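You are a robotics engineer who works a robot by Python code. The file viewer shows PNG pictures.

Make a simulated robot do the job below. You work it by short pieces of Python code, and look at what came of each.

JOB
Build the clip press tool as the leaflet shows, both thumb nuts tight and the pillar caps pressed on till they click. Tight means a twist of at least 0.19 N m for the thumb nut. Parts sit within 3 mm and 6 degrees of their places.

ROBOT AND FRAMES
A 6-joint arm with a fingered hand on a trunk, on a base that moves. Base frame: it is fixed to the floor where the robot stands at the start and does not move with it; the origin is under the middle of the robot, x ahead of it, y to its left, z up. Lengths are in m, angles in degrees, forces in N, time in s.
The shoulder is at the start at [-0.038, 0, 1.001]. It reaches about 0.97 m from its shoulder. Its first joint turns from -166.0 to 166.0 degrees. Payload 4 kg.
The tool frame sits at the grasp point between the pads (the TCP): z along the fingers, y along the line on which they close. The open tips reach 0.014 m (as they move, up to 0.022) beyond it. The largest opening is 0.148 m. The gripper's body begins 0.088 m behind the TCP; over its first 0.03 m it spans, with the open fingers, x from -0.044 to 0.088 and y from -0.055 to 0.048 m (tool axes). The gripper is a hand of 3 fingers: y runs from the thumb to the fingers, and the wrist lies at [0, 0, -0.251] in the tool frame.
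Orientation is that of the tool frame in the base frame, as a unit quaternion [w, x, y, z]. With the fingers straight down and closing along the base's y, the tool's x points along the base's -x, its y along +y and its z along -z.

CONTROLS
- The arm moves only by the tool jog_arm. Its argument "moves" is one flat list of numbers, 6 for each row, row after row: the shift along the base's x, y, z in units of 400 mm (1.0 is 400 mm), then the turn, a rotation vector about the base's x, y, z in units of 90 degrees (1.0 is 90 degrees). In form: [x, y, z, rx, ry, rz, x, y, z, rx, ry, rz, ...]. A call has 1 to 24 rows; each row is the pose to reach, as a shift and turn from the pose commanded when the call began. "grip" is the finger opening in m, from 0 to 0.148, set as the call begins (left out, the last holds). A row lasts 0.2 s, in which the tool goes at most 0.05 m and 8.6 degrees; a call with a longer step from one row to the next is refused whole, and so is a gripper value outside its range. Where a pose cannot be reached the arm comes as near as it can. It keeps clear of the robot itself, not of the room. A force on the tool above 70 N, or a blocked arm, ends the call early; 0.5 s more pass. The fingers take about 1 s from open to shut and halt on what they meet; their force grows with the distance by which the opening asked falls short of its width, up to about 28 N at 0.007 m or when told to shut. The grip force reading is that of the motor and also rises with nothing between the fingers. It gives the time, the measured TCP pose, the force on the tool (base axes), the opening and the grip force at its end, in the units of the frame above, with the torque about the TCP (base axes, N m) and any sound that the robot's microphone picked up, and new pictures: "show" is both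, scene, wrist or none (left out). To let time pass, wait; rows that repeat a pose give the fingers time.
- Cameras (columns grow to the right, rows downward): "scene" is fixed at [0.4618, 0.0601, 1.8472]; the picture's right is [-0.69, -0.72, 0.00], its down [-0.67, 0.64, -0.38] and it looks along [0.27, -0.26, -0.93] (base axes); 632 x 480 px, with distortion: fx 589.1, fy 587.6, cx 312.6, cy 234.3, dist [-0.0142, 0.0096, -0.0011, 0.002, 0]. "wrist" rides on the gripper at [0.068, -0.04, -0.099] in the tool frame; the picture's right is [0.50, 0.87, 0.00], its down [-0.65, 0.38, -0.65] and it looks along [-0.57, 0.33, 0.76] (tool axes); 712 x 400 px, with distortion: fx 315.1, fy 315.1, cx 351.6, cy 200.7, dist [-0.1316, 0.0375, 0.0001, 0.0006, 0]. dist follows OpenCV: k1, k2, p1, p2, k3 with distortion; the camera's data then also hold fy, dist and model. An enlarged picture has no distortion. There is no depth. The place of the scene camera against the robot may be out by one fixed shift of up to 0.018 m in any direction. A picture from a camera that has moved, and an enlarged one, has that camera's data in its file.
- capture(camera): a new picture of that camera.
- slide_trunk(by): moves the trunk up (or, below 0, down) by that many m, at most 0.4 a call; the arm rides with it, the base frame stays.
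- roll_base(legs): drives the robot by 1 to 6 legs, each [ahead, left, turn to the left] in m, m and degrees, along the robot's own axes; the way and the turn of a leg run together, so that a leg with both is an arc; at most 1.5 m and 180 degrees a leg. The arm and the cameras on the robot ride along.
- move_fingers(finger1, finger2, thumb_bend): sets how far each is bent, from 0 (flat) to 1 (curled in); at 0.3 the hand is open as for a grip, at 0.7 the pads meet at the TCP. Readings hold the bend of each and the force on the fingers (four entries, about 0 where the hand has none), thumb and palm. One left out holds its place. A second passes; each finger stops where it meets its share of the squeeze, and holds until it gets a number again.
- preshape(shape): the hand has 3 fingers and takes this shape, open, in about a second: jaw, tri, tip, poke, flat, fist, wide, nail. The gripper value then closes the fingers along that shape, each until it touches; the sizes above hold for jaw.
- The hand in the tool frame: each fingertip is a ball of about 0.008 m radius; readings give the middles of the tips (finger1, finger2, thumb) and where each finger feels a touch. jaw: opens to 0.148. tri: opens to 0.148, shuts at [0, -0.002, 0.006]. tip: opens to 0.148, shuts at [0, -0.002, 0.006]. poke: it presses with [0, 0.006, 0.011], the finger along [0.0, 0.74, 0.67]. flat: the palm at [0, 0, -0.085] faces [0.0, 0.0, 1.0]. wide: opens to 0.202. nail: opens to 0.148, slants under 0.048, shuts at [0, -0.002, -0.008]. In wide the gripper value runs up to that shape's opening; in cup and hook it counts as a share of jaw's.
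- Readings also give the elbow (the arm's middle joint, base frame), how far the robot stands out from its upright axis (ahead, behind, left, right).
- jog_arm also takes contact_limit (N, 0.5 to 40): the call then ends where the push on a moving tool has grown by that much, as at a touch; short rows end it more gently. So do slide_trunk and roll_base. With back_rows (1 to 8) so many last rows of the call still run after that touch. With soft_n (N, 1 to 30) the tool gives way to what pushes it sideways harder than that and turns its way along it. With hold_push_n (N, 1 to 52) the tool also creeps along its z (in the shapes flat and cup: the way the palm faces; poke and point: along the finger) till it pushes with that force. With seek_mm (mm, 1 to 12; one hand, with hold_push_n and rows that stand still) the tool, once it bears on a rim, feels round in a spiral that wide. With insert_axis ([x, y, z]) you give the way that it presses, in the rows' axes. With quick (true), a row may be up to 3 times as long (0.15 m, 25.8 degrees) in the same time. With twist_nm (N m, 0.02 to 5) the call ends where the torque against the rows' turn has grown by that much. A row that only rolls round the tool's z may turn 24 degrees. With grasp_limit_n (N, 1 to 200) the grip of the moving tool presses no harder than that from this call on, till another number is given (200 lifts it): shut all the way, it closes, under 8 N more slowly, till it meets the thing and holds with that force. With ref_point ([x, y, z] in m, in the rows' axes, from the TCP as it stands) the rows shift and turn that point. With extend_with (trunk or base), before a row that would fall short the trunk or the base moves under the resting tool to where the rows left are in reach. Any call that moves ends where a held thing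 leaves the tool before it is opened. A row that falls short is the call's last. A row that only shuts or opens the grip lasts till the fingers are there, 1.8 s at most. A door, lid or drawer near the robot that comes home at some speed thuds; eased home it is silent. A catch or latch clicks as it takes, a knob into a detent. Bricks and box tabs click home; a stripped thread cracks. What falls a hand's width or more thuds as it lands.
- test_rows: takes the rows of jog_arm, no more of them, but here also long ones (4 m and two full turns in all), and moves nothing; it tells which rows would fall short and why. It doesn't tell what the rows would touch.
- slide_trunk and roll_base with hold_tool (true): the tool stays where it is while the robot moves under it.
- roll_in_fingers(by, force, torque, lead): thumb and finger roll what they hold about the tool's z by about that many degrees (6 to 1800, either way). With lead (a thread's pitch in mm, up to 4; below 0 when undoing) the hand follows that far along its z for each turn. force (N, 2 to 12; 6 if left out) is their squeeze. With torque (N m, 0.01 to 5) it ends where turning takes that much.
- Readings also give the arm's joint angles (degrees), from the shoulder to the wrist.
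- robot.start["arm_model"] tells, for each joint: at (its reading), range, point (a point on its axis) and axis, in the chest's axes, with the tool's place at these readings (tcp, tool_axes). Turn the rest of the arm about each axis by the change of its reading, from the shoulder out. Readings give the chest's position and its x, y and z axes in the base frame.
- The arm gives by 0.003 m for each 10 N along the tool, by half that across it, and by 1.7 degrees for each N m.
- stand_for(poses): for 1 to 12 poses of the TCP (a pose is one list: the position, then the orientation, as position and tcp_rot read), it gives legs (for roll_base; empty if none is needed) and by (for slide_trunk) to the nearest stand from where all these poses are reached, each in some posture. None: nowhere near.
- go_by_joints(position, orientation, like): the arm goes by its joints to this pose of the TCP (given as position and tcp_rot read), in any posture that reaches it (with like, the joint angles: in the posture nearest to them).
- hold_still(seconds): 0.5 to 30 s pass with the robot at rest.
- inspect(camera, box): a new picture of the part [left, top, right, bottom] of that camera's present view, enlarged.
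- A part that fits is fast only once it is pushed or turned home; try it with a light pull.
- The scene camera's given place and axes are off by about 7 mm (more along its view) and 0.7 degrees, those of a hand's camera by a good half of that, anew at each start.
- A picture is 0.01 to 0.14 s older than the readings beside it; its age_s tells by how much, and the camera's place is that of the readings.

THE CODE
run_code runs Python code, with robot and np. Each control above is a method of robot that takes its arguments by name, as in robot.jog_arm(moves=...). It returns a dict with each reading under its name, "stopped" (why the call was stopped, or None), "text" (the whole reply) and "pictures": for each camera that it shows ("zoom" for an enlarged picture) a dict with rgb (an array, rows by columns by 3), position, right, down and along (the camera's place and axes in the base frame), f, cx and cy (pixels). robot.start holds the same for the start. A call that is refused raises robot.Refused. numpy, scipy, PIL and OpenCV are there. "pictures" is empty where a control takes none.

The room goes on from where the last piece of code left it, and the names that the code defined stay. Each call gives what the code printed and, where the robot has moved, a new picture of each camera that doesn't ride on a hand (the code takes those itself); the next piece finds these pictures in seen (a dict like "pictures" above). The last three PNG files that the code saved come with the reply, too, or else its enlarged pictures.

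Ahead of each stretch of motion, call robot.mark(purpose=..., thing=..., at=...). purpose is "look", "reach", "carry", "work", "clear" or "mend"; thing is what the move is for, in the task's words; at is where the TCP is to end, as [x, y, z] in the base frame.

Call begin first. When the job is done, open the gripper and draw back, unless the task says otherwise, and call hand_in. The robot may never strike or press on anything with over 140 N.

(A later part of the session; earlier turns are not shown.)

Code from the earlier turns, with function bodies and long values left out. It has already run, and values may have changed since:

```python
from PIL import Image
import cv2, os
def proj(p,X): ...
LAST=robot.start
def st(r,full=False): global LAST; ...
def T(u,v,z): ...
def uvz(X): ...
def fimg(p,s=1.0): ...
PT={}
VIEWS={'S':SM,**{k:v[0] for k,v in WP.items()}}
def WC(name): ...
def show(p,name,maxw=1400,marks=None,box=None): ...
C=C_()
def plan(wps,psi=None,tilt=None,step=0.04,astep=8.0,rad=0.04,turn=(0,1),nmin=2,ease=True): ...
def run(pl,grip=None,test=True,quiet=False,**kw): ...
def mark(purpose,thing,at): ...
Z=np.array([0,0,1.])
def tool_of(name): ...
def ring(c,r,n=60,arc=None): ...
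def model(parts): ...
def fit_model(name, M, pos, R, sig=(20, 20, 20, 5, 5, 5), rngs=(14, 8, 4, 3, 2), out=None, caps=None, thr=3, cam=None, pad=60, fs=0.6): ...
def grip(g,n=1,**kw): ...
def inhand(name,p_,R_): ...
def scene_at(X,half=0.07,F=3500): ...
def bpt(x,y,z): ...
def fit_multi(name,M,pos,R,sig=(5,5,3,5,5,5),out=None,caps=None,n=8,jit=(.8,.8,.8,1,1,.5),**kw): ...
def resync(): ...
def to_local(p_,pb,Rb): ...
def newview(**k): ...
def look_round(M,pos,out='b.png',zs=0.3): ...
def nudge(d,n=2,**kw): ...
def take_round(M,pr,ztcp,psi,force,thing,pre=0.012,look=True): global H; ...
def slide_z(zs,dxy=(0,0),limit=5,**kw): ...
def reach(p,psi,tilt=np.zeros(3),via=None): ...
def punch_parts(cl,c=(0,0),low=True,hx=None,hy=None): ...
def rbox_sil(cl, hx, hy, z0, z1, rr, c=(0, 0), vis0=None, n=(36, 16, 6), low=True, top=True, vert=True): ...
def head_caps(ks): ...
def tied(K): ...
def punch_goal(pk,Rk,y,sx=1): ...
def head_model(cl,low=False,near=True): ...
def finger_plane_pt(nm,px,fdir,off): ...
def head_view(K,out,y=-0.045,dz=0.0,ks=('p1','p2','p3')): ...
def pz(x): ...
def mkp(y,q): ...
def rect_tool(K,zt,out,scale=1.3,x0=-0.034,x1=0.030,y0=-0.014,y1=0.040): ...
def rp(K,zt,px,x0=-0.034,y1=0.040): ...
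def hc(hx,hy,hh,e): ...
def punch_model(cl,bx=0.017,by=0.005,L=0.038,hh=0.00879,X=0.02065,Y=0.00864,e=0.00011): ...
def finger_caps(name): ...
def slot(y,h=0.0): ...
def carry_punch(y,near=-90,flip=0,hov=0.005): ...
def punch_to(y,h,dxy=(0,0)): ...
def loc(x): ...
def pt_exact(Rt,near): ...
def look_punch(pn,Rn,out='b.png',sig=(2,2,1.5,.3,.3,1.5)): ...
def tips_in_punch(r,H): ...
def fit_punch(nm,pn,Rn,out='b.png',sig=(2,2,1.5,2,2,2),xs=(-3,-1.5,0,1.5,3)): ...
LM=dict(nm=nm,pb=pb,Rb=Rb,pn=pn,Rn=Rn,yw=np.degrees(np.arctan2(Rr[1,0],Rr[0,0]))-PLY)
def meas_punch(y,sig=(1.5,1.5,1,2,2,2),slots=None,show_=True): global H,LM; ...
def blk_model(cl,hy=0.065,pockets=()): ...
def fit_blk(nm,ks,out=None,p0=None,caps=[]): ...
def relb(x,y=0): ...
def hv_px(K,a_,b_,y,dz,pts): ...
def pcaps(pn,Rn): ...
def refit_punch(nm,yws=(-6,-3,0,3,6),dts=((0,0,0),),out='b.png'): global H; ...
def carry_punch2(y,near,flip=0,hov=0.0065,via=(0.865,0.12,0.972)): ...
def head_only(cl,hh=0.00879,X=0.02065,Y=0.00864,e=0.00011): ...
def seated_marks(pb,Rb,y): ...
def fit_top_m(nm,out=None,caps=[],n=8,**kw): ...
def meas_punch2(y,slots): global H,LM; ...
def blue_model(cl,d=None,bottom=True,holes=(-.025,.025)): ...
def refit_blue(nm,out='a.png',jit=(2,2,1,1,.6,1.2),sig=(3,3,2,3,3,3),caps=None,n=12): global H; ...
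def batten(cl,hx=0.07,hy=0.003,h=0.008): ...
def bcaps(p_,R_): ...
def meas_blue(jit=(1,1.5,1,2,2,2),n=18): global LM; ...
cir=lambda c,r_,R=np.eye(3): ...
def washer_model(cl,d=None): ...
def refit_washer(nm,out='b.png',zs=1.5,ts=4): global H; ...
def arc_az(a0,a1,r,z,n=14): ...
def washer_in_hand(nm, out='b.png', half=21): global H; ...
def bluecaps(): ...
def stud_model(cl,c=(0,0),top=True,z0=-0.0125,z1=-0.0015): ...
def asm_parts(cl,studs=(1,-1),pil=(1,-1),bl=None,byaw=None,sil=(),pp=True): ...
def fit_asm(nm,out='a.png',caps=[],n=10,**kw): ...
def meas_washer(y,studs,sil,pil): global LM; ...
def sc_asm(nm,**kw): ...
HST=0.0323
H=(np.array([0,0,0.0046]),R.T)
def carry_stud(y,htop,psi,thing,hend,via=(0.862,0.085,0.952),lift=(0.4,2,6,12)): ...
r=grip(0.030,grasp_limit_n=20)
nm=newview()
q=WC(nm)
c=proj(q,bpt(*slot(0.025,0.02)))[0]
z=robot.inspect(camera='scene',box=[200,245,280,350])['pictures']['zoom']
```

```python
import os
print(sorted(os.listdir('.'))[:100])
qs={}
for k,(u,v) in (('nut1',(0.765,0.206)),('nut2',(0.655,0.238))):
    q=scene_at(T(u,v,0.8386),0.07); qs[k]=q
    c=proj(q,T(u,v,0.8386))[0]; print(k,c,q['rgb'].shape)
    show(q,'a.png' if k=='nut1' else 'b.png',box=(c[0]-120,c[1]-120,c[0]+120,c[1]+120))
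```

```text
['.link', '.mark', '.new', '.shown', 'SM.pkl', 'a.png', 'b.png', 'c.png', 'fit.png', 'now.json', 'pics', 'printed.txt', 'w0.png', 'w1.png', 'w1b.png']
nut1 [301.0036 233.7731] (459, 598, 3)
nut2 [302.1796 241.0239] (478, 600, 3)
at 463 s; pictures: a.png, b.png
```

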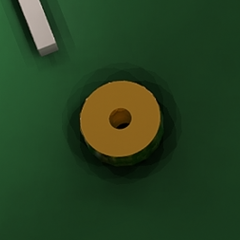

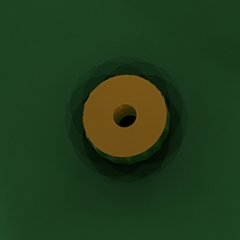

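```python
print(os.listdir('pics')[:40],len(os.listdir('pics')))
MN=model([ring((0,0,0),0.012,60),ring((0,0,0),0.0033,24)])
for k,(u,v) in (('nut1',(0.765,0.206)),('nut2',(0.655,0.238))):
    p_,R_=fit_model('S',MN,T(u,v,0.8386),np.eye(3),sig=(4,4,.02,.02,.02,.01),cam=qs[k],out='a.png' if k=='nut1' else 'b.png',rngs=(8,6,4,3,2))
    PT[k+'n']=p_
print(uvz(PT['nut1n']),uvz(PT['nut2n']))
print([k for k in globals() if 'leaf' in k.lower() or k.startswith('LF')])
```

```text
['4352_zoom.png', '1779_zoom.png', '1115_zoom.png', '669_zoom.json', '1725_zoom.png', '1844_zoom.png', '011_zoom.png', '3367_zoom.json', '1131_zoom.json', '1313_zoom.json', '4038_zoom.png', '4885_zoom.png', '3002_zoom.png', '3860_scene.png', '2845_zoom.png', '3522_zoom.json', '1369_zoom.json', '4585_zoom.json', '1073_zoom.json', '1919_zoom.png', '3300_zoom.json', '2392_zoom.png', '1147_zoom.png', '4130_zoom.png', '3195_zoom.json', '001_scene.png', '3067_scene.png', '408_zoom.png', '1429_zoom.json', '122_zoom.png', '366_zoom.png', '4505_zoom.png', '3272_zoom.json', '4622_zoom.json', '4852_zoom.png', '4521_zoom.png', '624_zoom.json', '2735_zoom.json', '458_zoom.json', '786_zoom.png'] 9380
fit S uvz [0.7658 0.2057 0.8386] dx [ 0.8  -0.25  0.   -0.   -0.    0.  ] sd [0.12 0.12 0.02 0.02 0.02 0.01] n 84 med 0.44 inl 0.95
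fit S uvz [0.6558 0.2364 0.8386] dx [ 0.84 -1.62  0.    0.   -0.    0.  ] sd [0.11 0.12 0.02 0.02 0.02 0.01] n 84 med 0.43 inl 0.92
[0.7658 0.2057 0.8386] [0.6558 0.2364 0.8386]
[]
at 463 s; pictures: a.png, b.png
```

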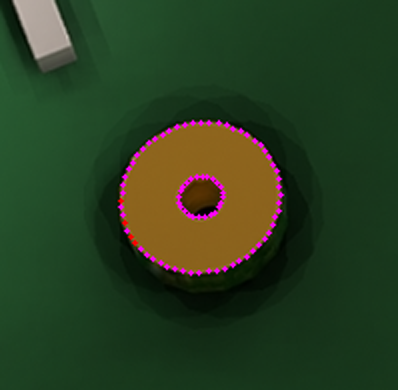

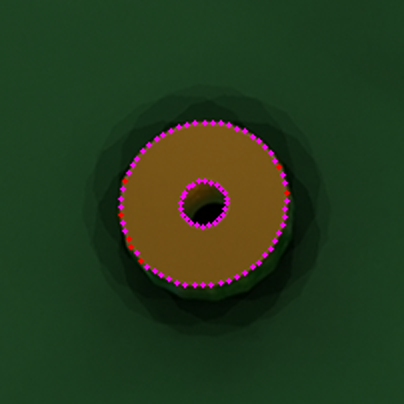

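```python
n1=PT['nut1n']; u_,v_,_=uvz(n1); v_-=0.0012
mark('reach','thumb nut',T(u_,v_,0.841)); p0=uvz(C.p)
pl=plan([T(p0[0],p0[1],0.968),T(0.795,-0.02,0.968),T(u_,v_,0.915),T(u_,v_,0.859)],-160,np.zeros(3),rad=[0.015,0.06,0.04],step=0.04)
print([uvz(p[0]).round(3).tolist() for p in pl])
r=run(pl,grip=0.036)
nm=newview(); q=WC(nm); c=proj(q,n1)[0]; show(q,'a.png',box=(c[0]-300,c[1]-300,c[0]+300,c[1]+250))
z=robot.inspect(camera='scene',box=[330,0,470,150])['pictures']['zoom']; Image.fromarray(z['rgb']).save('c.png')
```

```text
[[0.814, -0.14, 0.952], [0.81, -0.114, 0.968], [0.804, -0.078, 0.968], [0.798, -0.041, 0.967], [0.793, -0.005, 0.963], [0.788, 0.031, 0.956], [0.784, 0.066, 0.948], [0.779, 0.102, 0.939], [0.775, 0.137, 0.931], [0.77, 0.173, 0.922], [0.766, 0.2, 0.899], [0.766, 0.205, 0.87], [0.766, 0.205, 0.859]]
t 465.7 stop None | uvz [0.7662 0.2052 0.858 ] F [-0.9, -0.9, -0.1] T [0.04, 0.02, 0.03] w 0.0354 gf 0.1 
    read-cmd mm [ 0.4451  0.6072 -1.    ] psi -160.02 -160.0 tilt [ 0.1478 -0.0663] j [-9.0, 42.9, 0.0, 97.9, -1.3, 33.6, 80.2] chest z 1.1573
at 466 s; pictures: scene, a.png, c.png
```

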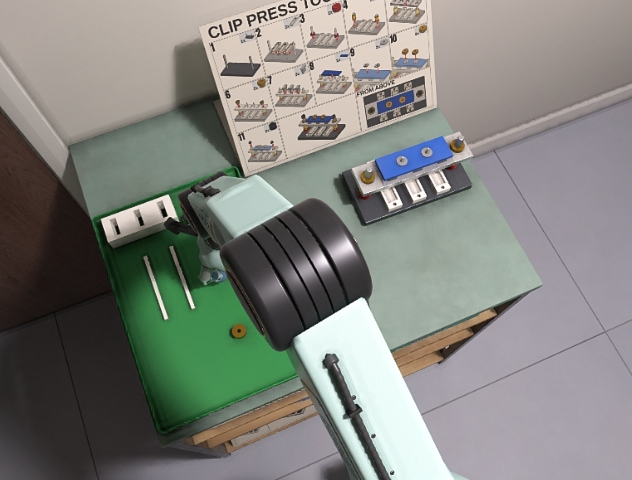

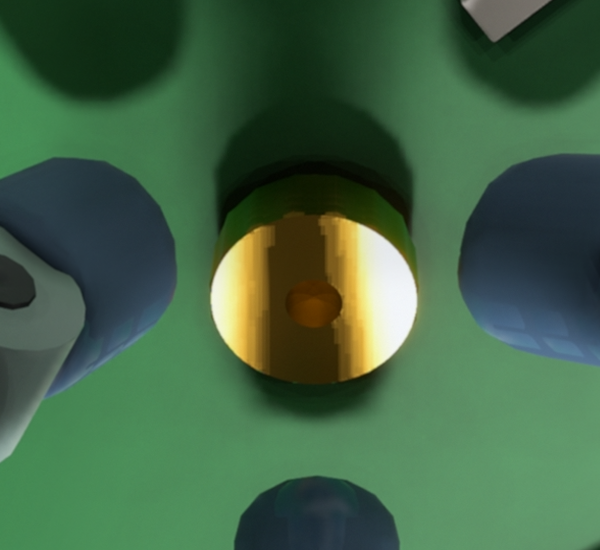

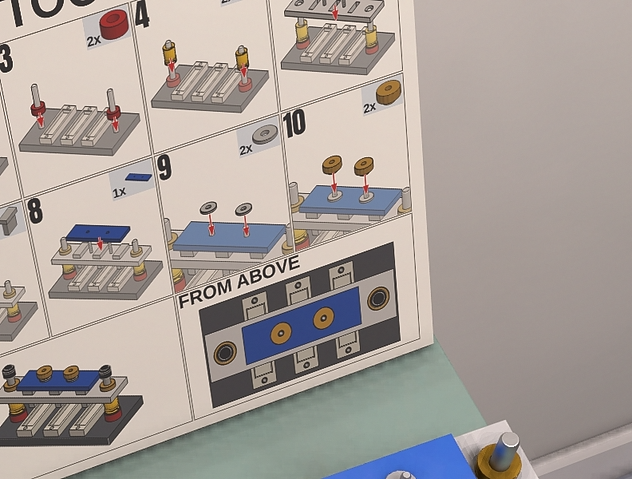

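```python
z=robot.inspect(camera='scene',box=[385,15,440,80])['pictures']['zoom']; Image.fromarray(z['rgb']).save('c.png')
c=proj(q,n1)[0]; w=150
cr=q['rgb'][int(c[1])-w-30:int(c[1])+w-30,int(c[0])-w:int(c[0])+w]; im=cv2.resize(cr,None,fx=3,fy=3,interpolation=cv2.INTER_CUBIC); Image.fromarray((255*(im/255.)**0.6).astype(np.uint8)).save('a.png')
pr,Rr=fit_multi(nm,MN,n1,np.eye(3),sig=(3,3,3,.1,.1,.01),out='b.png',jit=(1.2,1.2,0,0,0,0),n=7); inhand(nm,pr,Rr)
```

```text
score 0.92 fit w171 uvz [0.7677 0.2055 0.8405] dx [ 0.01  0.01  0.02  0.    0.   -0.  ] sd [0.15 0.18 0.34 0.1  0.1  0.01] n 83 med 0.2 inl 0.96
in hand mm [ 0.2085 -0.5122 17.3372] axis z in tool [ 0.108  -0.1391] yaw -1.64
at 466 s; pictures: c.png, a.png, b.png
```

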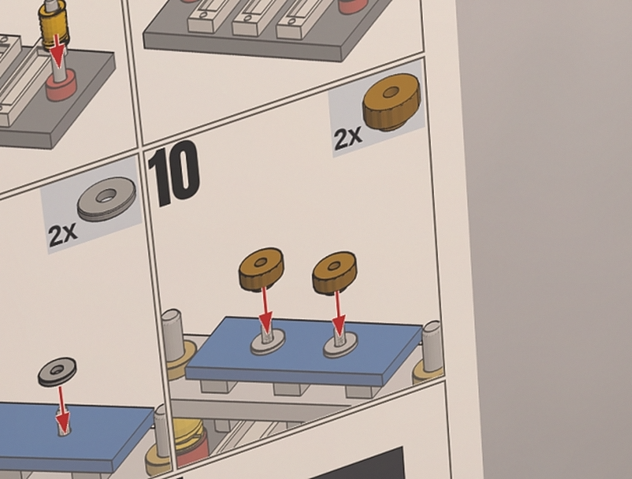

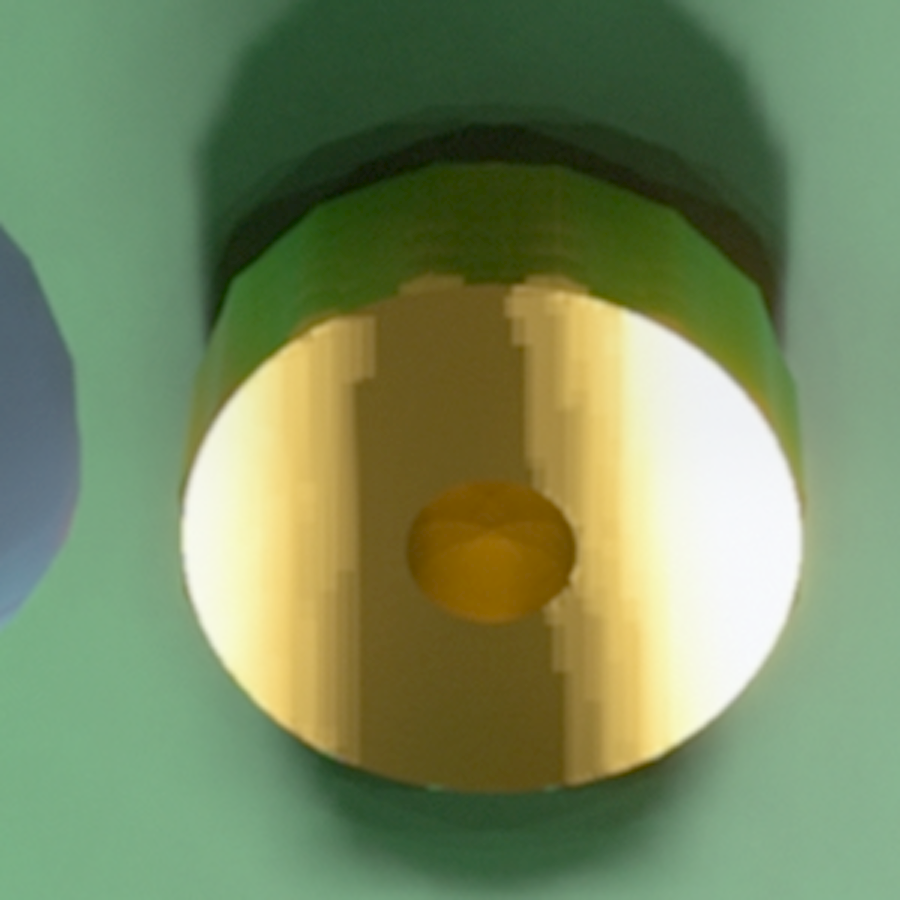

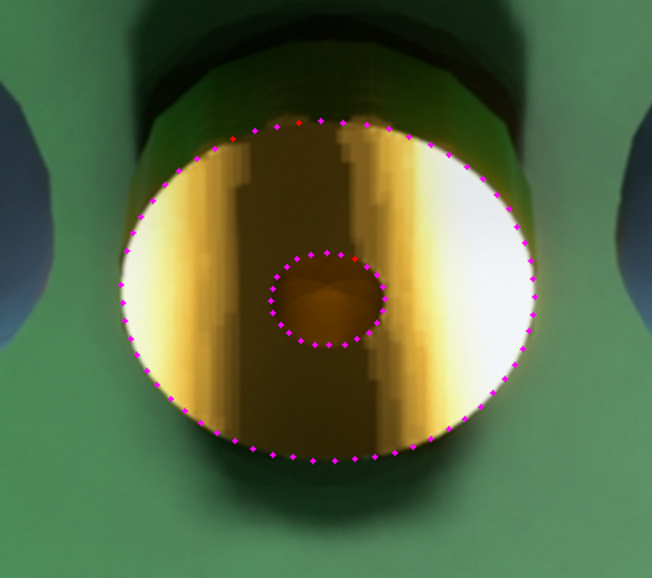

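```python
MN=model([ring((0,0,0),0.0122,60),ring((0,0,0),0.00335,24)])
pr,nm=look_round(MN,T(0.7669,0.2045,0.8386))
print(uvz(pr))
r=take_round(MN,pr,0.8407,-160,8,'thumb nut'); print(r['stopped'],LAST['finger forces'],tips_in_punch(LAST,H))
```

```text
score 0.92 fit w172 uvz [0.7667 0.2044 0.8386] dx [-0.01 -0.01 -0.02  0.    0.   -0.  ] sd [0.11 0.13 0.23 0.1  0.1  0.01] n 83 med 0.21 inl 0.98
in hand mm [-1.0231  0.168  19.3151] axis z in tool [ 0.1025 -0.1379] yaw -1.64
setC [0.7676 0.2049 0.8579] was off mm [ 1.8266  0.3165 -1.119 ] psi -159.94 tilt [ 0.1587 -0.0556]
[0.7667 0.2044 0.8386]
t 467.2 stop None | uvz [0.7656 0.2043 0.841 ] F [0.8, -0.5, -0.1] T [-0.01, 0.02, -0.02] w 0.0354 gf 0.1 
    read-cmd mm [-1.1076 -0.148   0.3   ] psi -160.02 -160.0 tilt [ 0.1478 -0.0663] j [-8.8, 44.8, 0.0, 97.7, -1.3, 31.9, 80.0] chest z 1.1573
t 468.3 stop None | uvz [0.7655 0.2042 0.8409] F [-0.3, -0.1, -0.4] T [-0.01, 0.02, 0.0] w 0.0178 gf 8.1 
    tips [[0.0151, 0.0091, 0.0064], [-0.0168, 0.0104, 0.0062], [-0.0004, -0.0155, 0.0066]] ff [5.1, 4.5, 0.0, 0.0, 4.9] touch [[0.0112, 0.006, 0.0059], [-0.012, 0.0074, 0.0057], [0.0002, -0.0103, 0.0059]]
score 0.94 fit w173 uvz [0.7648 0.2012 0.8378] dx [-0.04 -0.05 -0.09 -0.01  0.06  0.  ] sd [0.33 0.41 0.6  0.77 0.83 0.01] n 46 med 0.16 inl 0.98
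in hand mm [-1.4953  2.0244  2.8559] axis z in tool [0.253  0.3638] yaw -1.61
None [5.1, 4.5, 0.0, 0.0, 4.9, 0.0] [[ 16.4  -7.6  -3.4]
 [-15.5  -8.   -3.4]
 [  1.6  17.5  -3.9]]
at 468 s; pictures: scene, b.png, a.png
```

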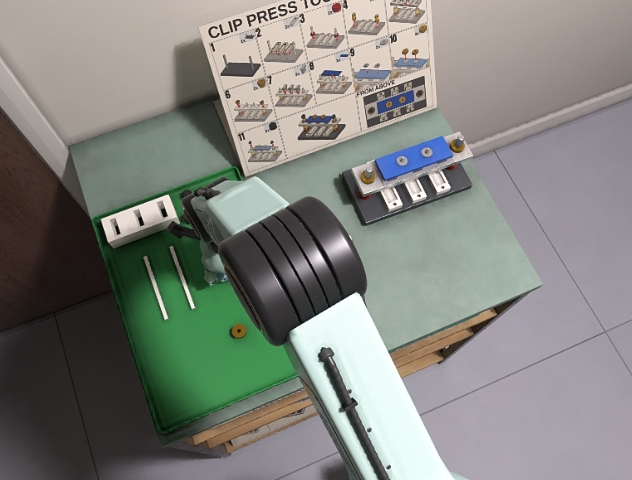

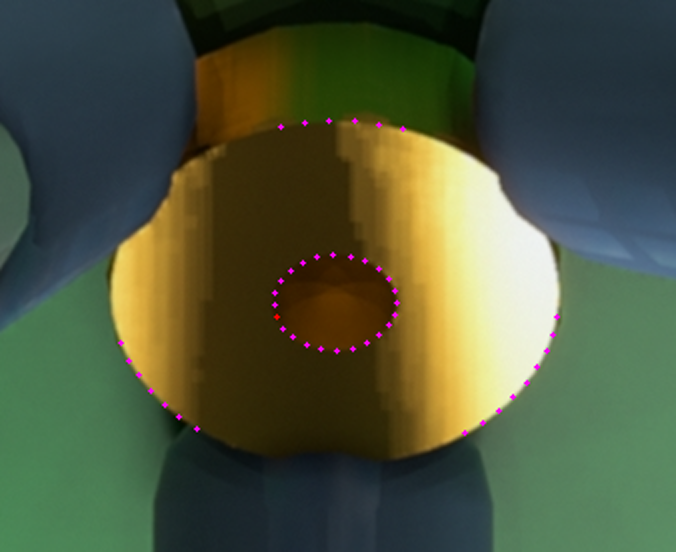

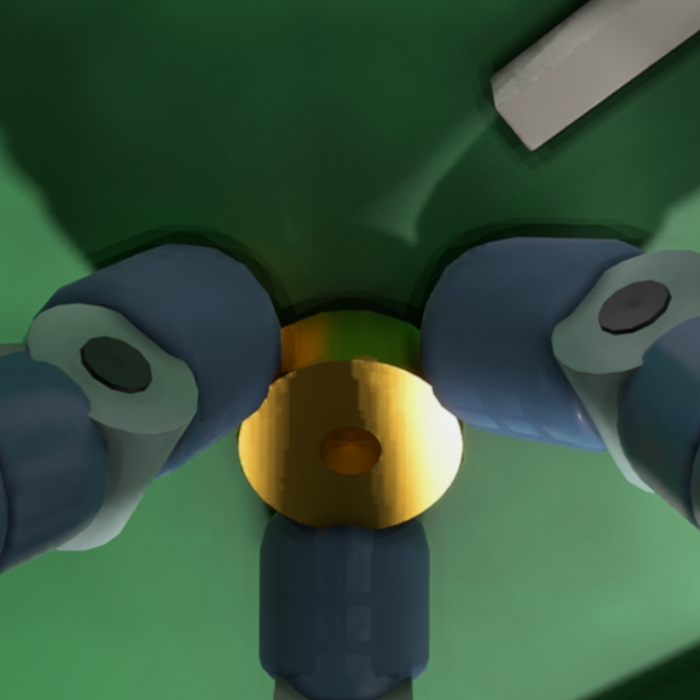

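```python
r=carry_stud(-0.025,HST+0.014+0.005,-160,'thumb nut',HST+0.014,via=(0.785,0.09,0.955))
def nut_in_hand(nm,out=None):
    global H
    P,R=tool_of(nm); q=WC(nm); fimg(VIEWS[nm]); q['_f1.0']=VIEWS[nm]['_f1.0']; Rm=R@np.diag([1,-1,-1.])
    M=model([arc_az(-a-h_,-a+h_,0.0122,0,16) for a,h_ in ((90,30),(210,30),(330,28))]+[ring((0,0,0),0.00335,30)])
    p_=P+R@H[0]
    for it in range(2): p_,R_=fit_model(nm,M,p_,Rm,sig=(3,3,3,3,3,.01),rngs=(4,3,2),cam=q,out=out,fs=0.5)
    H=inhand(nm,p_,R_); return p_,R_
def meas_nut(y,studs,sil,pil,extra=[]):
    global LM
    nm=newview(); q=WC(nm); pr,Rr=nut_in_hand(nm,out='c.png')
    pb,Rb=fit_asm(nm,caps=[(pr-0.004*Z,pr-0.006*Z,0.0135),(pr-0.008*Z,pr-0.012*Z,0.008)]+extra,studs=studs,sil=sil,pil=pil,pp=False)
    b=to_local(pr-0.014*Rr[:,2],pb,Rb)-slot(y,HST); print('>> bottom rel stud top',(b*1000).round(2),'axis tilt',np.degrees((Rb.T@Rr[:,2])[:2]),LAST['finger forces'],LAST['fingertips'])
    c=proj(q,pr)[0]; w=140; cr=q['rgb'][int(c[1])-w-60:int(c[1])+w-60,int(c[0])-w:int(c[0])+w]; im=cv2.resize(cr,None,fx=4,fy=4,interpolation=cv2.INTER_CUBIC)
    im=(255*(im/255.)**0.7).astype(np.uint8); stt=pb+Rb@slot(y,HST)
    for pts,col in ((cir(stt,0.0021),(255,0,0)),(cir(stt-0.001*Z,0.003),(255,128,0)),(cir(pr-0.014*Rr[:,2],0.0033,Rr),(0,255,0)),(cir(stt-0.0123*Z,0.003),(255,128,0))):
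        for a_ in proj(q,pts): cv2.circle(im,(int((a_[0]-int(c[0])+w+.5)*4),int((a_[1]-int(c[1])+w+60+.5)*4)),1,col,-1)
    Image.fromarray(im).save('b.png'); LM=dict(nm=nm,pb=pb,Rb=Rb,pr=pr,Rr=Rr,b=b); return b
b=meas_nut(-0.025,(1,),(-1,),(1,-1))
```

```text
[[0.767, 0.204, 0.841], [0.767, 0.204, 0.843], [0.767, 0.204, 0.847], [0.767, 0.204, 0.853], [0.767, 0.203, 0.872], [0.77, 0.18, 0.901], [0.776, 0.147, 0.921], [0.781, 0.114, 0.939], [0.789, 0.078, 0.952], [0.797, 0.041, 0.959], [0.806, 0.004, 0.963], [0.813, -0.034, 0.965], [0.815, -0.072, 0.966], [0.814, -0.111, 0.965], [0.813, -0.149, 0.965], [0.813, -0.18, 0.964], [0.813, -0.187, 0.956], [0.813, -0.187, 0.954]]
t 472.3 stop None | uvz [ 0.811  -0.1878  0.9545] F [-0.4, 0.8, -1.2] T [-0.01, 0.04, 0.01] w 0.0202 gf 5.2 
    read-cmd mm [-1.5499 -0.7393  0.2441] psi -160.02 -160 tilt [0. 0.] j [29.2, 49.2, 0.0, 65.6, 3.1, 60.4, 39.6] chest z 1.1573
fit w174 uvz [ 0.8091 -0.1909  0.9523] dx [-0.08 -0.36  0.16 -0.89  1.19  0.  ] sd [0.31 0.36 0.55 0.66 0.67 0.01] n 78 med 0.24 inl 0.97
fit w174 uvz [ 0.8091 -0.1909  0.9523] dx [-0.01 -0.01 -0.02 -0.91  1.2   0.  ] sd [0.31 0.35 0.54 0.65 0.66 0.01] n 78 med 0.23 inl 0.97
in hand mm [-1.7085  2.3453  2.7124] axis z in tool [ 1.437  -0.4504] yaw 0.01
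score 0.76 fit w174 uvz [ 0.8124 -0.1646  0.8385] dx [ 0.17  0.16  0.14  0.17 -0.09 -0.07] sd [0.16 0.08 0.08 0.06 0.11 0.03] n 341 med 0.42 inl 0.72
>> bottom rel stud top [-3.48 -0.85  5.47] axis tilt [1.2799 1.2665] [5.3, 5.2, 0.0, 0.0, 5.3, 0.1] [[0.0151, 0.0091, 0.0064], [-0.0175, 0.0098, 0.0049], [-0.0004, -0.0155, 0.0066]]
at 472 s; pictures: scene, c.png, a.png, b.png
```

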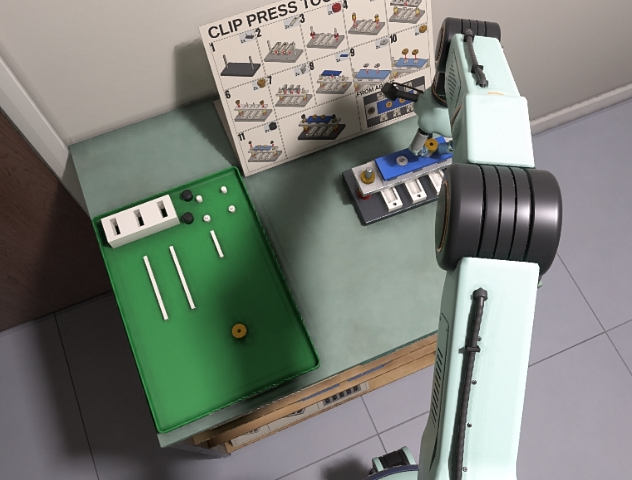

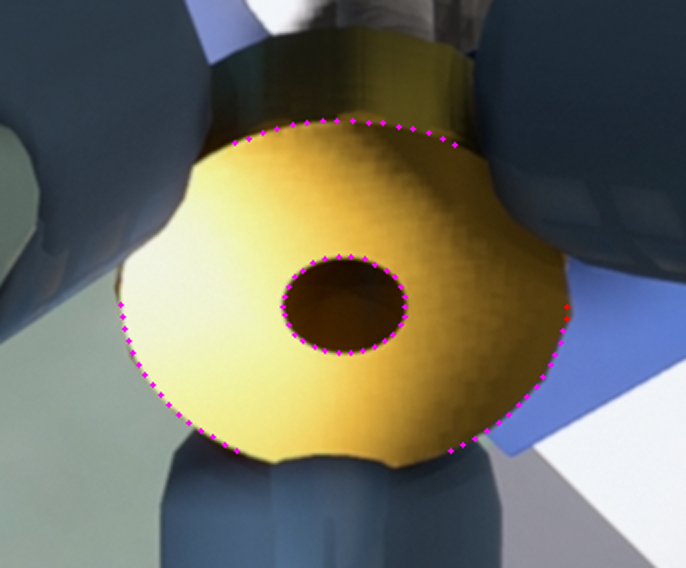

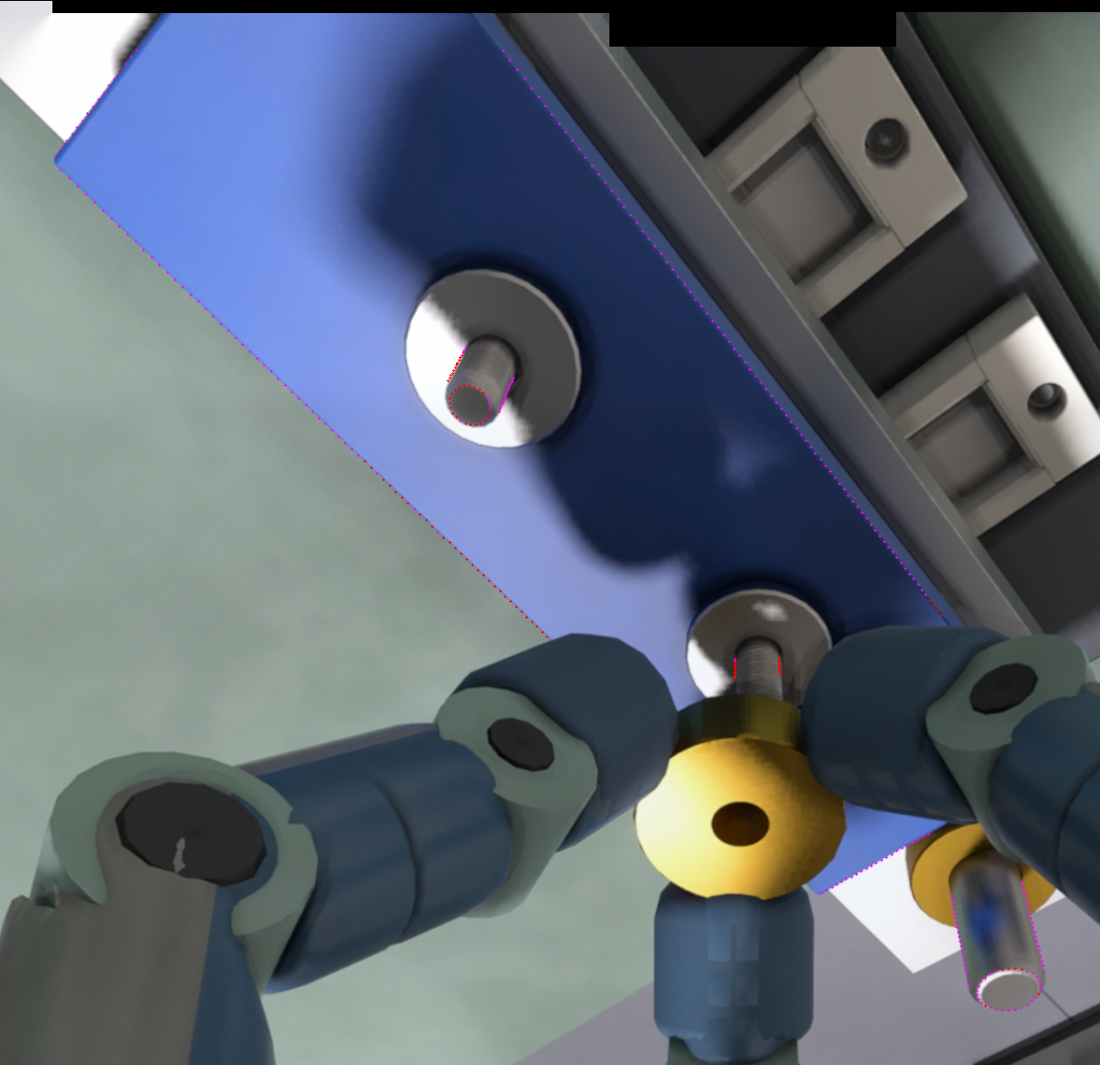

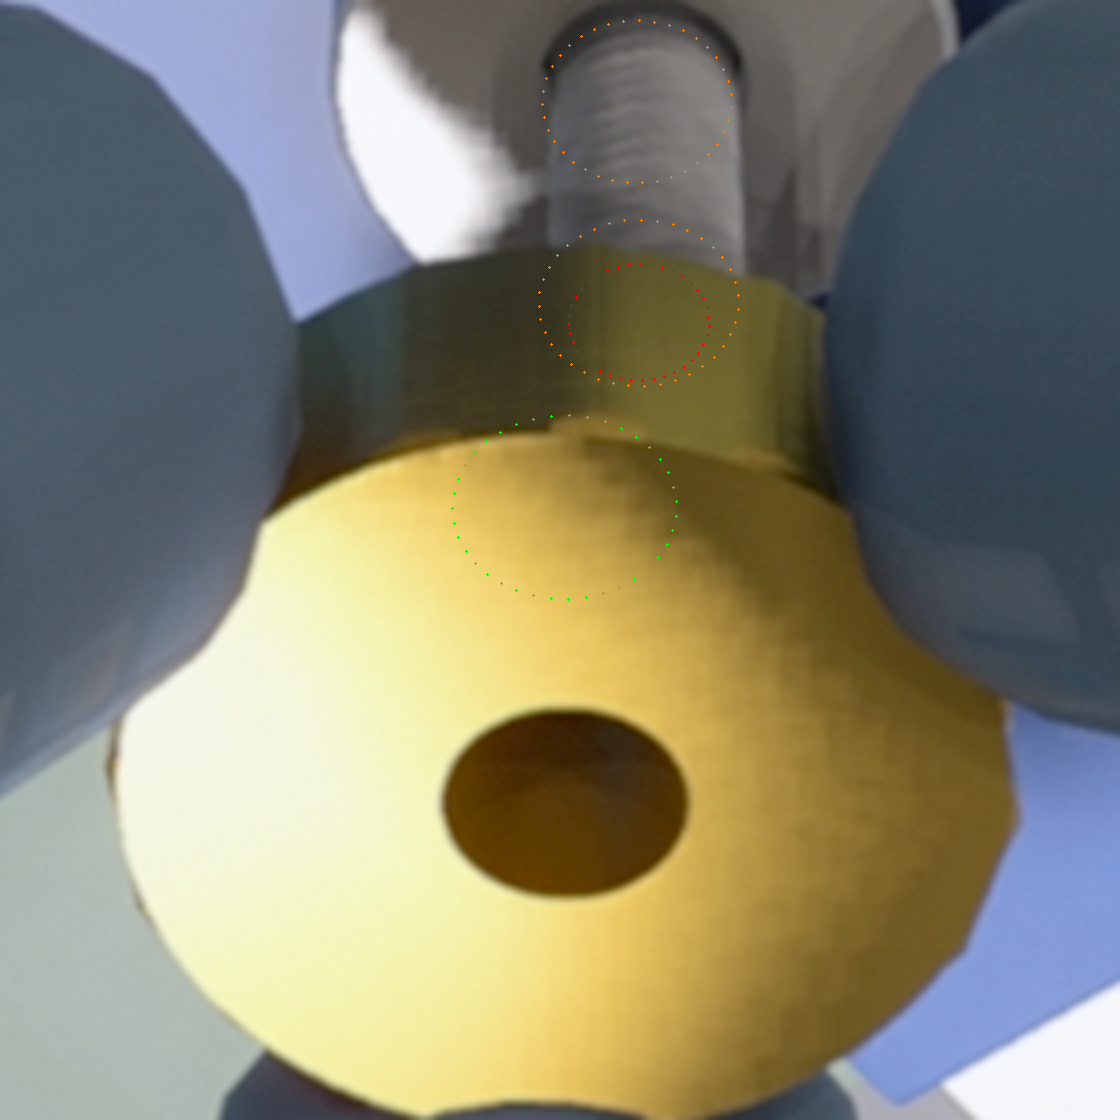

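```python
r=nudge((0.0038,0.0007,-0.0032)); b=meas_nut(-0.025,(1,),(-1,),(1,-1))
```

```text
t 473.0 stop None | uvz [ 0.8151 -0.1864  0.9511] F [0.1, 0.0, 0.4] T [-0.02, 0.02, 0.01] w 0.0202 gf 5.6 
    read-cmd mm [-1.2948  0.046   0.0441] psi -160.02 -160 tilt [0. 0.] j [28.7, 49.9, 0.0, 64.6, 3.0, 60.7, 40.0] chest z 1.1573
fit w175 uvz [ 0.8138 -0.1888  0.9501] dx [ 0.01  0.02  0.01 -0.92  1.18  0.  ] sd [0.3  0.35 0.53 0.63 0.66 0.01] n 78 med 0.18 inl 0.97
fit w175 uvz [ 0.8138 -0.1888  0.9501] dx [-0.01 -0.01 -0.02 -0.94  1.17  0.  ] sd [0.31 0.35 0.54 0.64 0.67 0.01] n 78 med 0.19 inl 0.96
in hand mm [-1.7031  2.3382  2.7178] axis z in tool [ 1.4217 -0.4838] yaw 0.01
score 0.83 fit w175 uvz [ 0.8121 -0.1648  0.8393] dx [ 0.16  0.14  0.1   0.14 -0.08 -0.05] sd [0.15 0.07 0.07 0.06 0.1  0.03] n 326 med 0.37 inl 0.82
>> bottom rel stud top [1.5  1.45 2.43] axis tilt [1.2124 1.3003] [5.2, 4.9, 0.0, 0.1, 5.7, 0.0] [[0.0151, 0.0091, 0.0064], [-0.0175, 0.0098, 0.0049], [-0.0004, -0.0155, 0.0066]]
at 473 s; pictures: scene, c.png, a.png, b.png
```

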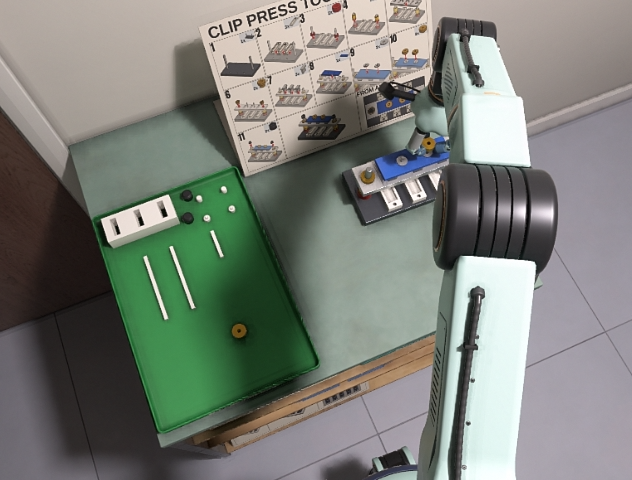

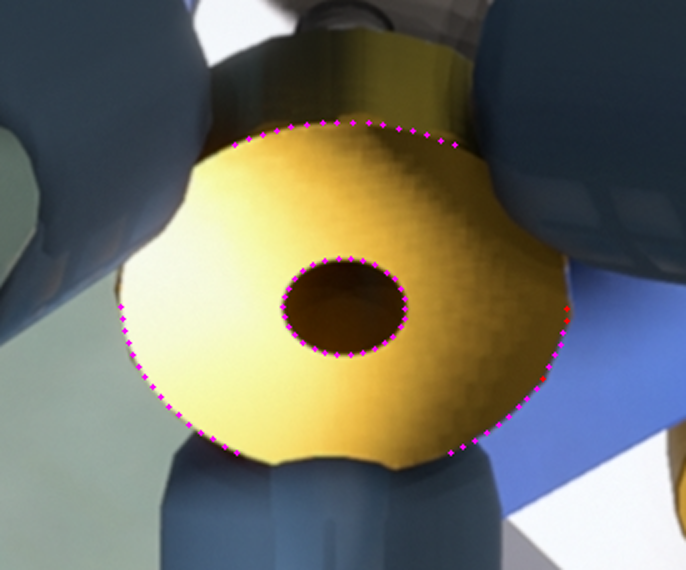

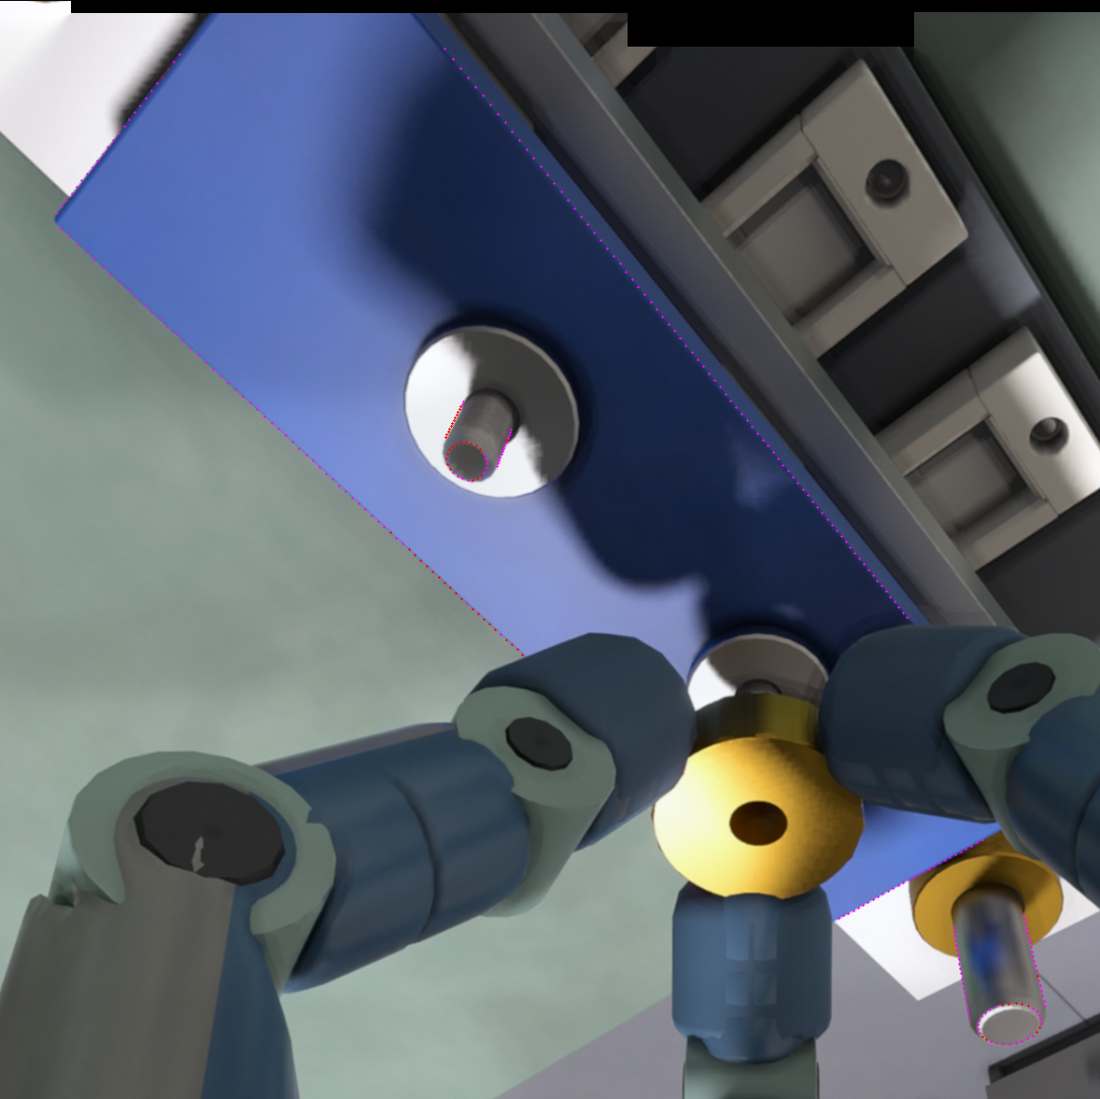

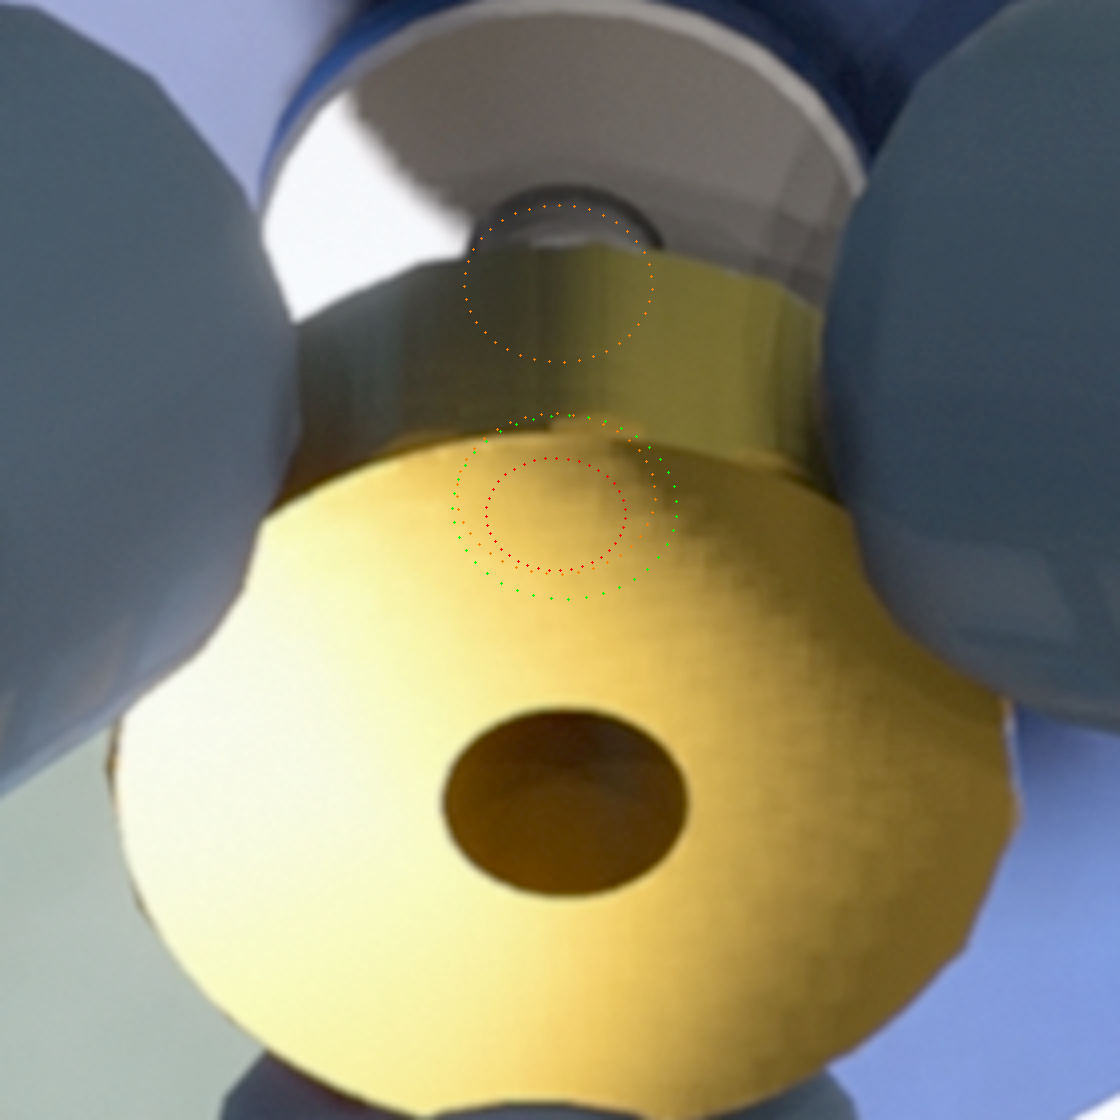

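```python
r=nudge((-0.0011,-0.0013,-0.0012)); b=meas_nut(-0.025,(1,),(-1,),(1,-1)); os.remove('a.png'); os.remove('c.png')
```

```text
t 473.5 stop None | uvz [ 0.8146 -0.1868  0.9509] F [0.0, 0.7, 0.6] T [-0.05, 0.0, -0.03] w 0.0203 gf 5.9 
    read-cmd mm [-0.6508  0.9146  1.0441] psi -160.02 -160 tilt [0. 0.] j [28.8, 50.0, 0.0, 64.6, 3.0, 60.5, 39.9] chest z 1.1573
fit w176 uvz [ 0.8139 -0.1907  0.9482] dx [ 0.1   0.26  0.08 -1.24  1.12 -0.  ] sd [0.3  0.35 0.54 0.65 0.68 0.01] n 78 med 0.19 inl 0.94
fit w176 uvz [ 0.8139 -0.1907  0.9482] dx [-0.   -0.   -0.   -1.25  1.11 -0.  ] sd [0.3  0.34 0.53 0.64 0.67 0.01] n 78 med 0.19 inl 0.94
in hand mm [-1.5282  2.1279  2.6401] axis z in tool [ 1.4745 -0.796 ] yaw 0.01
score 0.83 fit w176 uvz [ 0.8127 -0.1658  0.8384] dx [ 0.15  0.12  0.09  0.11 -0.08 -0.04] sd [0.15 0.07 0.07 0.06 0.1  0.03] n 323 med 0.34 inl 0.82
>> bottom rel stud top [1.01 0.41 1.5 ] axis tilt [1.1571 1.6282] [5.4, 4.7, 0.1, 0.0, 5.8, 0.0] [[0.0159, 0.0083, 0.0062], [-0.0175, 0.0098, 0.0049], [-0.0004, -0.0155, 0.0066]]
at 474 s; pictures: scene, b.png
```

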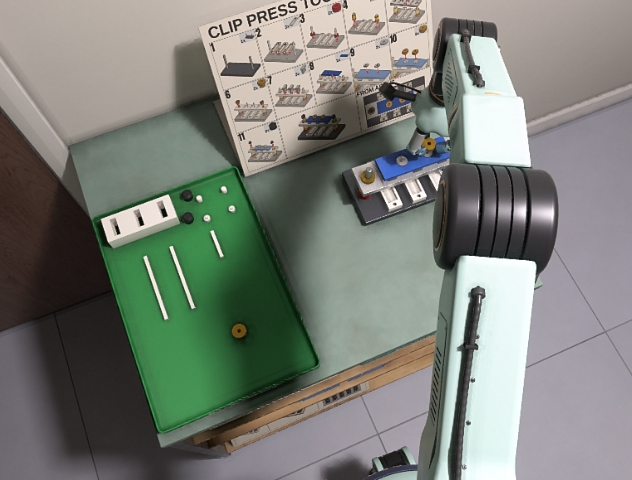

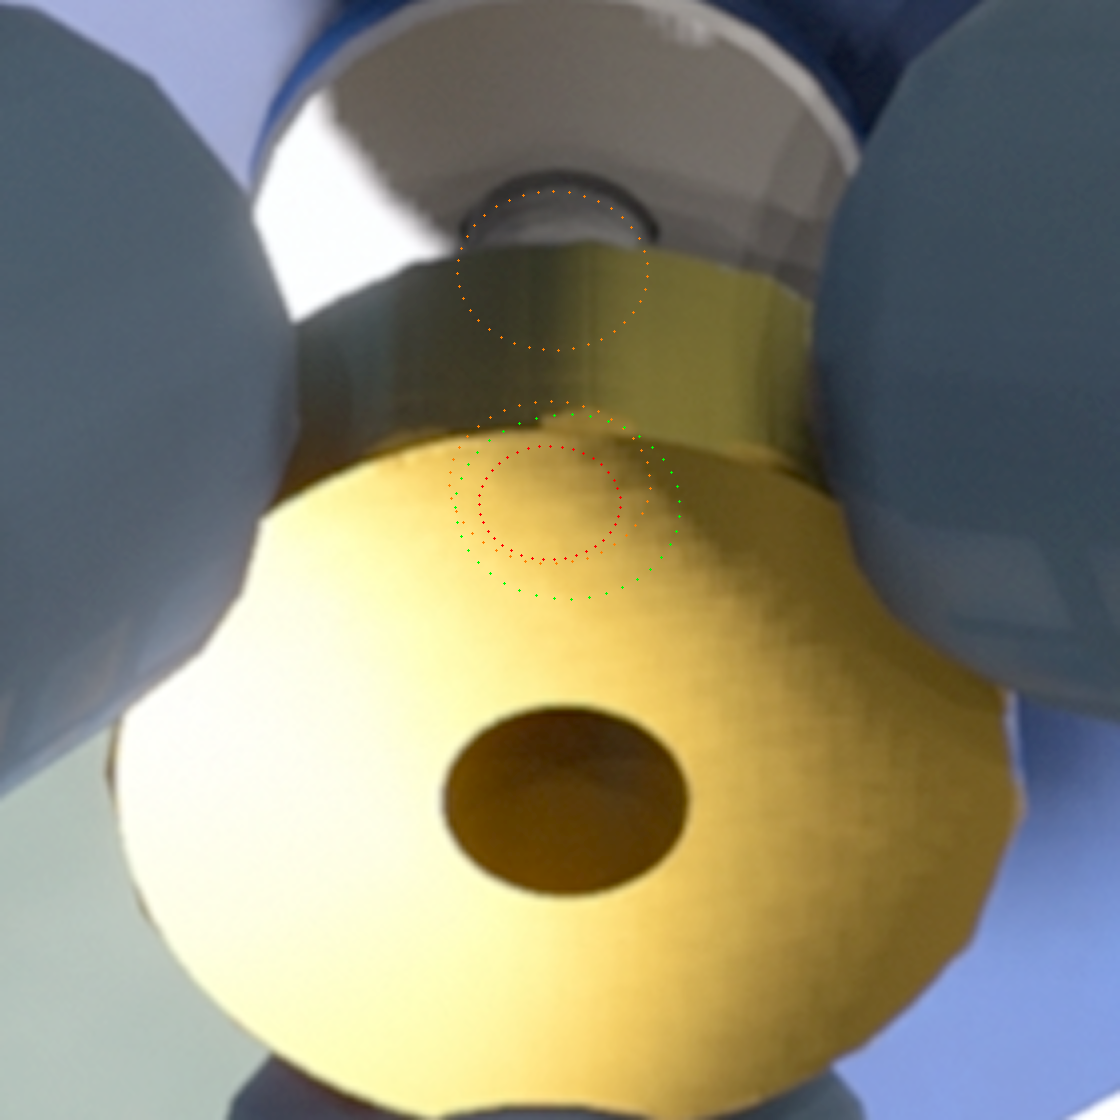

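```python
r=slide_z([0.4,1.4,2.4,3.4,4.4,5.6,7,8.5,10,11.5],dxy=(-0.0007,-0.00045),limit=3); print(r['text'][:600])
b=meas_nut(-0.025,(1,),(),(1,-1)); os.remove('a.png'); os.remove('c.png')
```

```text
t 475.9 stop None | uvz [ 0.8142 -0.1883  0.9397] F [-0.7, -1.3, 1.4] T [0.01, 0.01, -0.02] w 0.0203 gf 5.6 
    read-cmd mm [-0.3339 -0.0982  1.3441] psi -160.02 -160 tilt [0. 0.] j [28.9, 50.8, 0.0, 65.0, 3.1, 59.3, 39.8] chest z 1.1573
went mm 11.5 [5.3, 5.5, 0.0, 0.1, 5.4, 0.0] [[0.0153, 0.0093, 0.0057], [-0.0164, 0.0106, 0.0058], [-0.0004, -0.0155, 0.0066]]
t: 475.9
position: [0.6869, -0.476, 0.9397]
tcp_rot: [0.0, 1.0, -0.015, 0.0]
contact_force: [-0.7, -1.3, 1.4]
ft_torque: [0.01, 0.01, -0.02]
gripper_width: 0.0203
grasp_force: 5.6
shape: tip
bend: [0.65, 0.64, 0.65]
finger forces: [5.3, 5.5, 0.0, 0.1, 5.4, 0.0]
fingertips: [[0.0153, 0.0093, 0.0057], [-0.0164, 0.0106, 0.0058], [-0.0004, -0.0155, 0.0066]]
touch: [[0.0098, 0.006, 0.0058], [-0.0125, 0.0073, 0.0064], [0.0004, -0.0106, 0.0063]]
joint angles: [28.9, 50.8, 0.0, 65.0, 3.1, 59.3, 39.8]
elbow: [0.4896, -0.2271, 1.3342]
joints allow a turn about the tool's z of: [130.0, -210.0]
trunk trav
fit w177 uvz [ 0.8136 -0.1907  0.9382] dx [-0.33 -0.44  0.61 -0.35  0.18  0.  ] sd [0.33 0.38 0.59 0.63 0.65 0.01] n 78 med 0.19 inl 0.96
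fit w177 uvz [ 0.8136 -0.1907  0.9383] dx [ 0.04  0.04  0.06 -0.31  0.13 -0.  ] sd [0.33 0.38 0.59 0.63 0.66 0.01] n 78 med 0.21 inl 0.95
in hand mm [-1.9423  2.4042  1.9718] axis z in tool [ 0.2242 -0.2475] yaw -0.0
score 0.82 fit w177 uvz [ 0.8136 -0.1646  0.8387] dx [ 0.09  0.1   0.06  0.11 -0.04 -0.05] sd [0.14 0.06 0.06 0.05 0.09 0.03] n 322 med 0.33 inl 0.8
>> bottom rel stud top [-0.1  -0.65 -8.79] axis tilt [0.0658 0.6692] [5.3, 5.5, 0.0, 0.1, 5.4, 0.0] [[0.0153, 0.0093, 0.0057], [-0.0164, 0.0106, 0.0058], [-0.0004, -0.0155, 0.0066]]
at 476 s; pictures: scene, b.png
```

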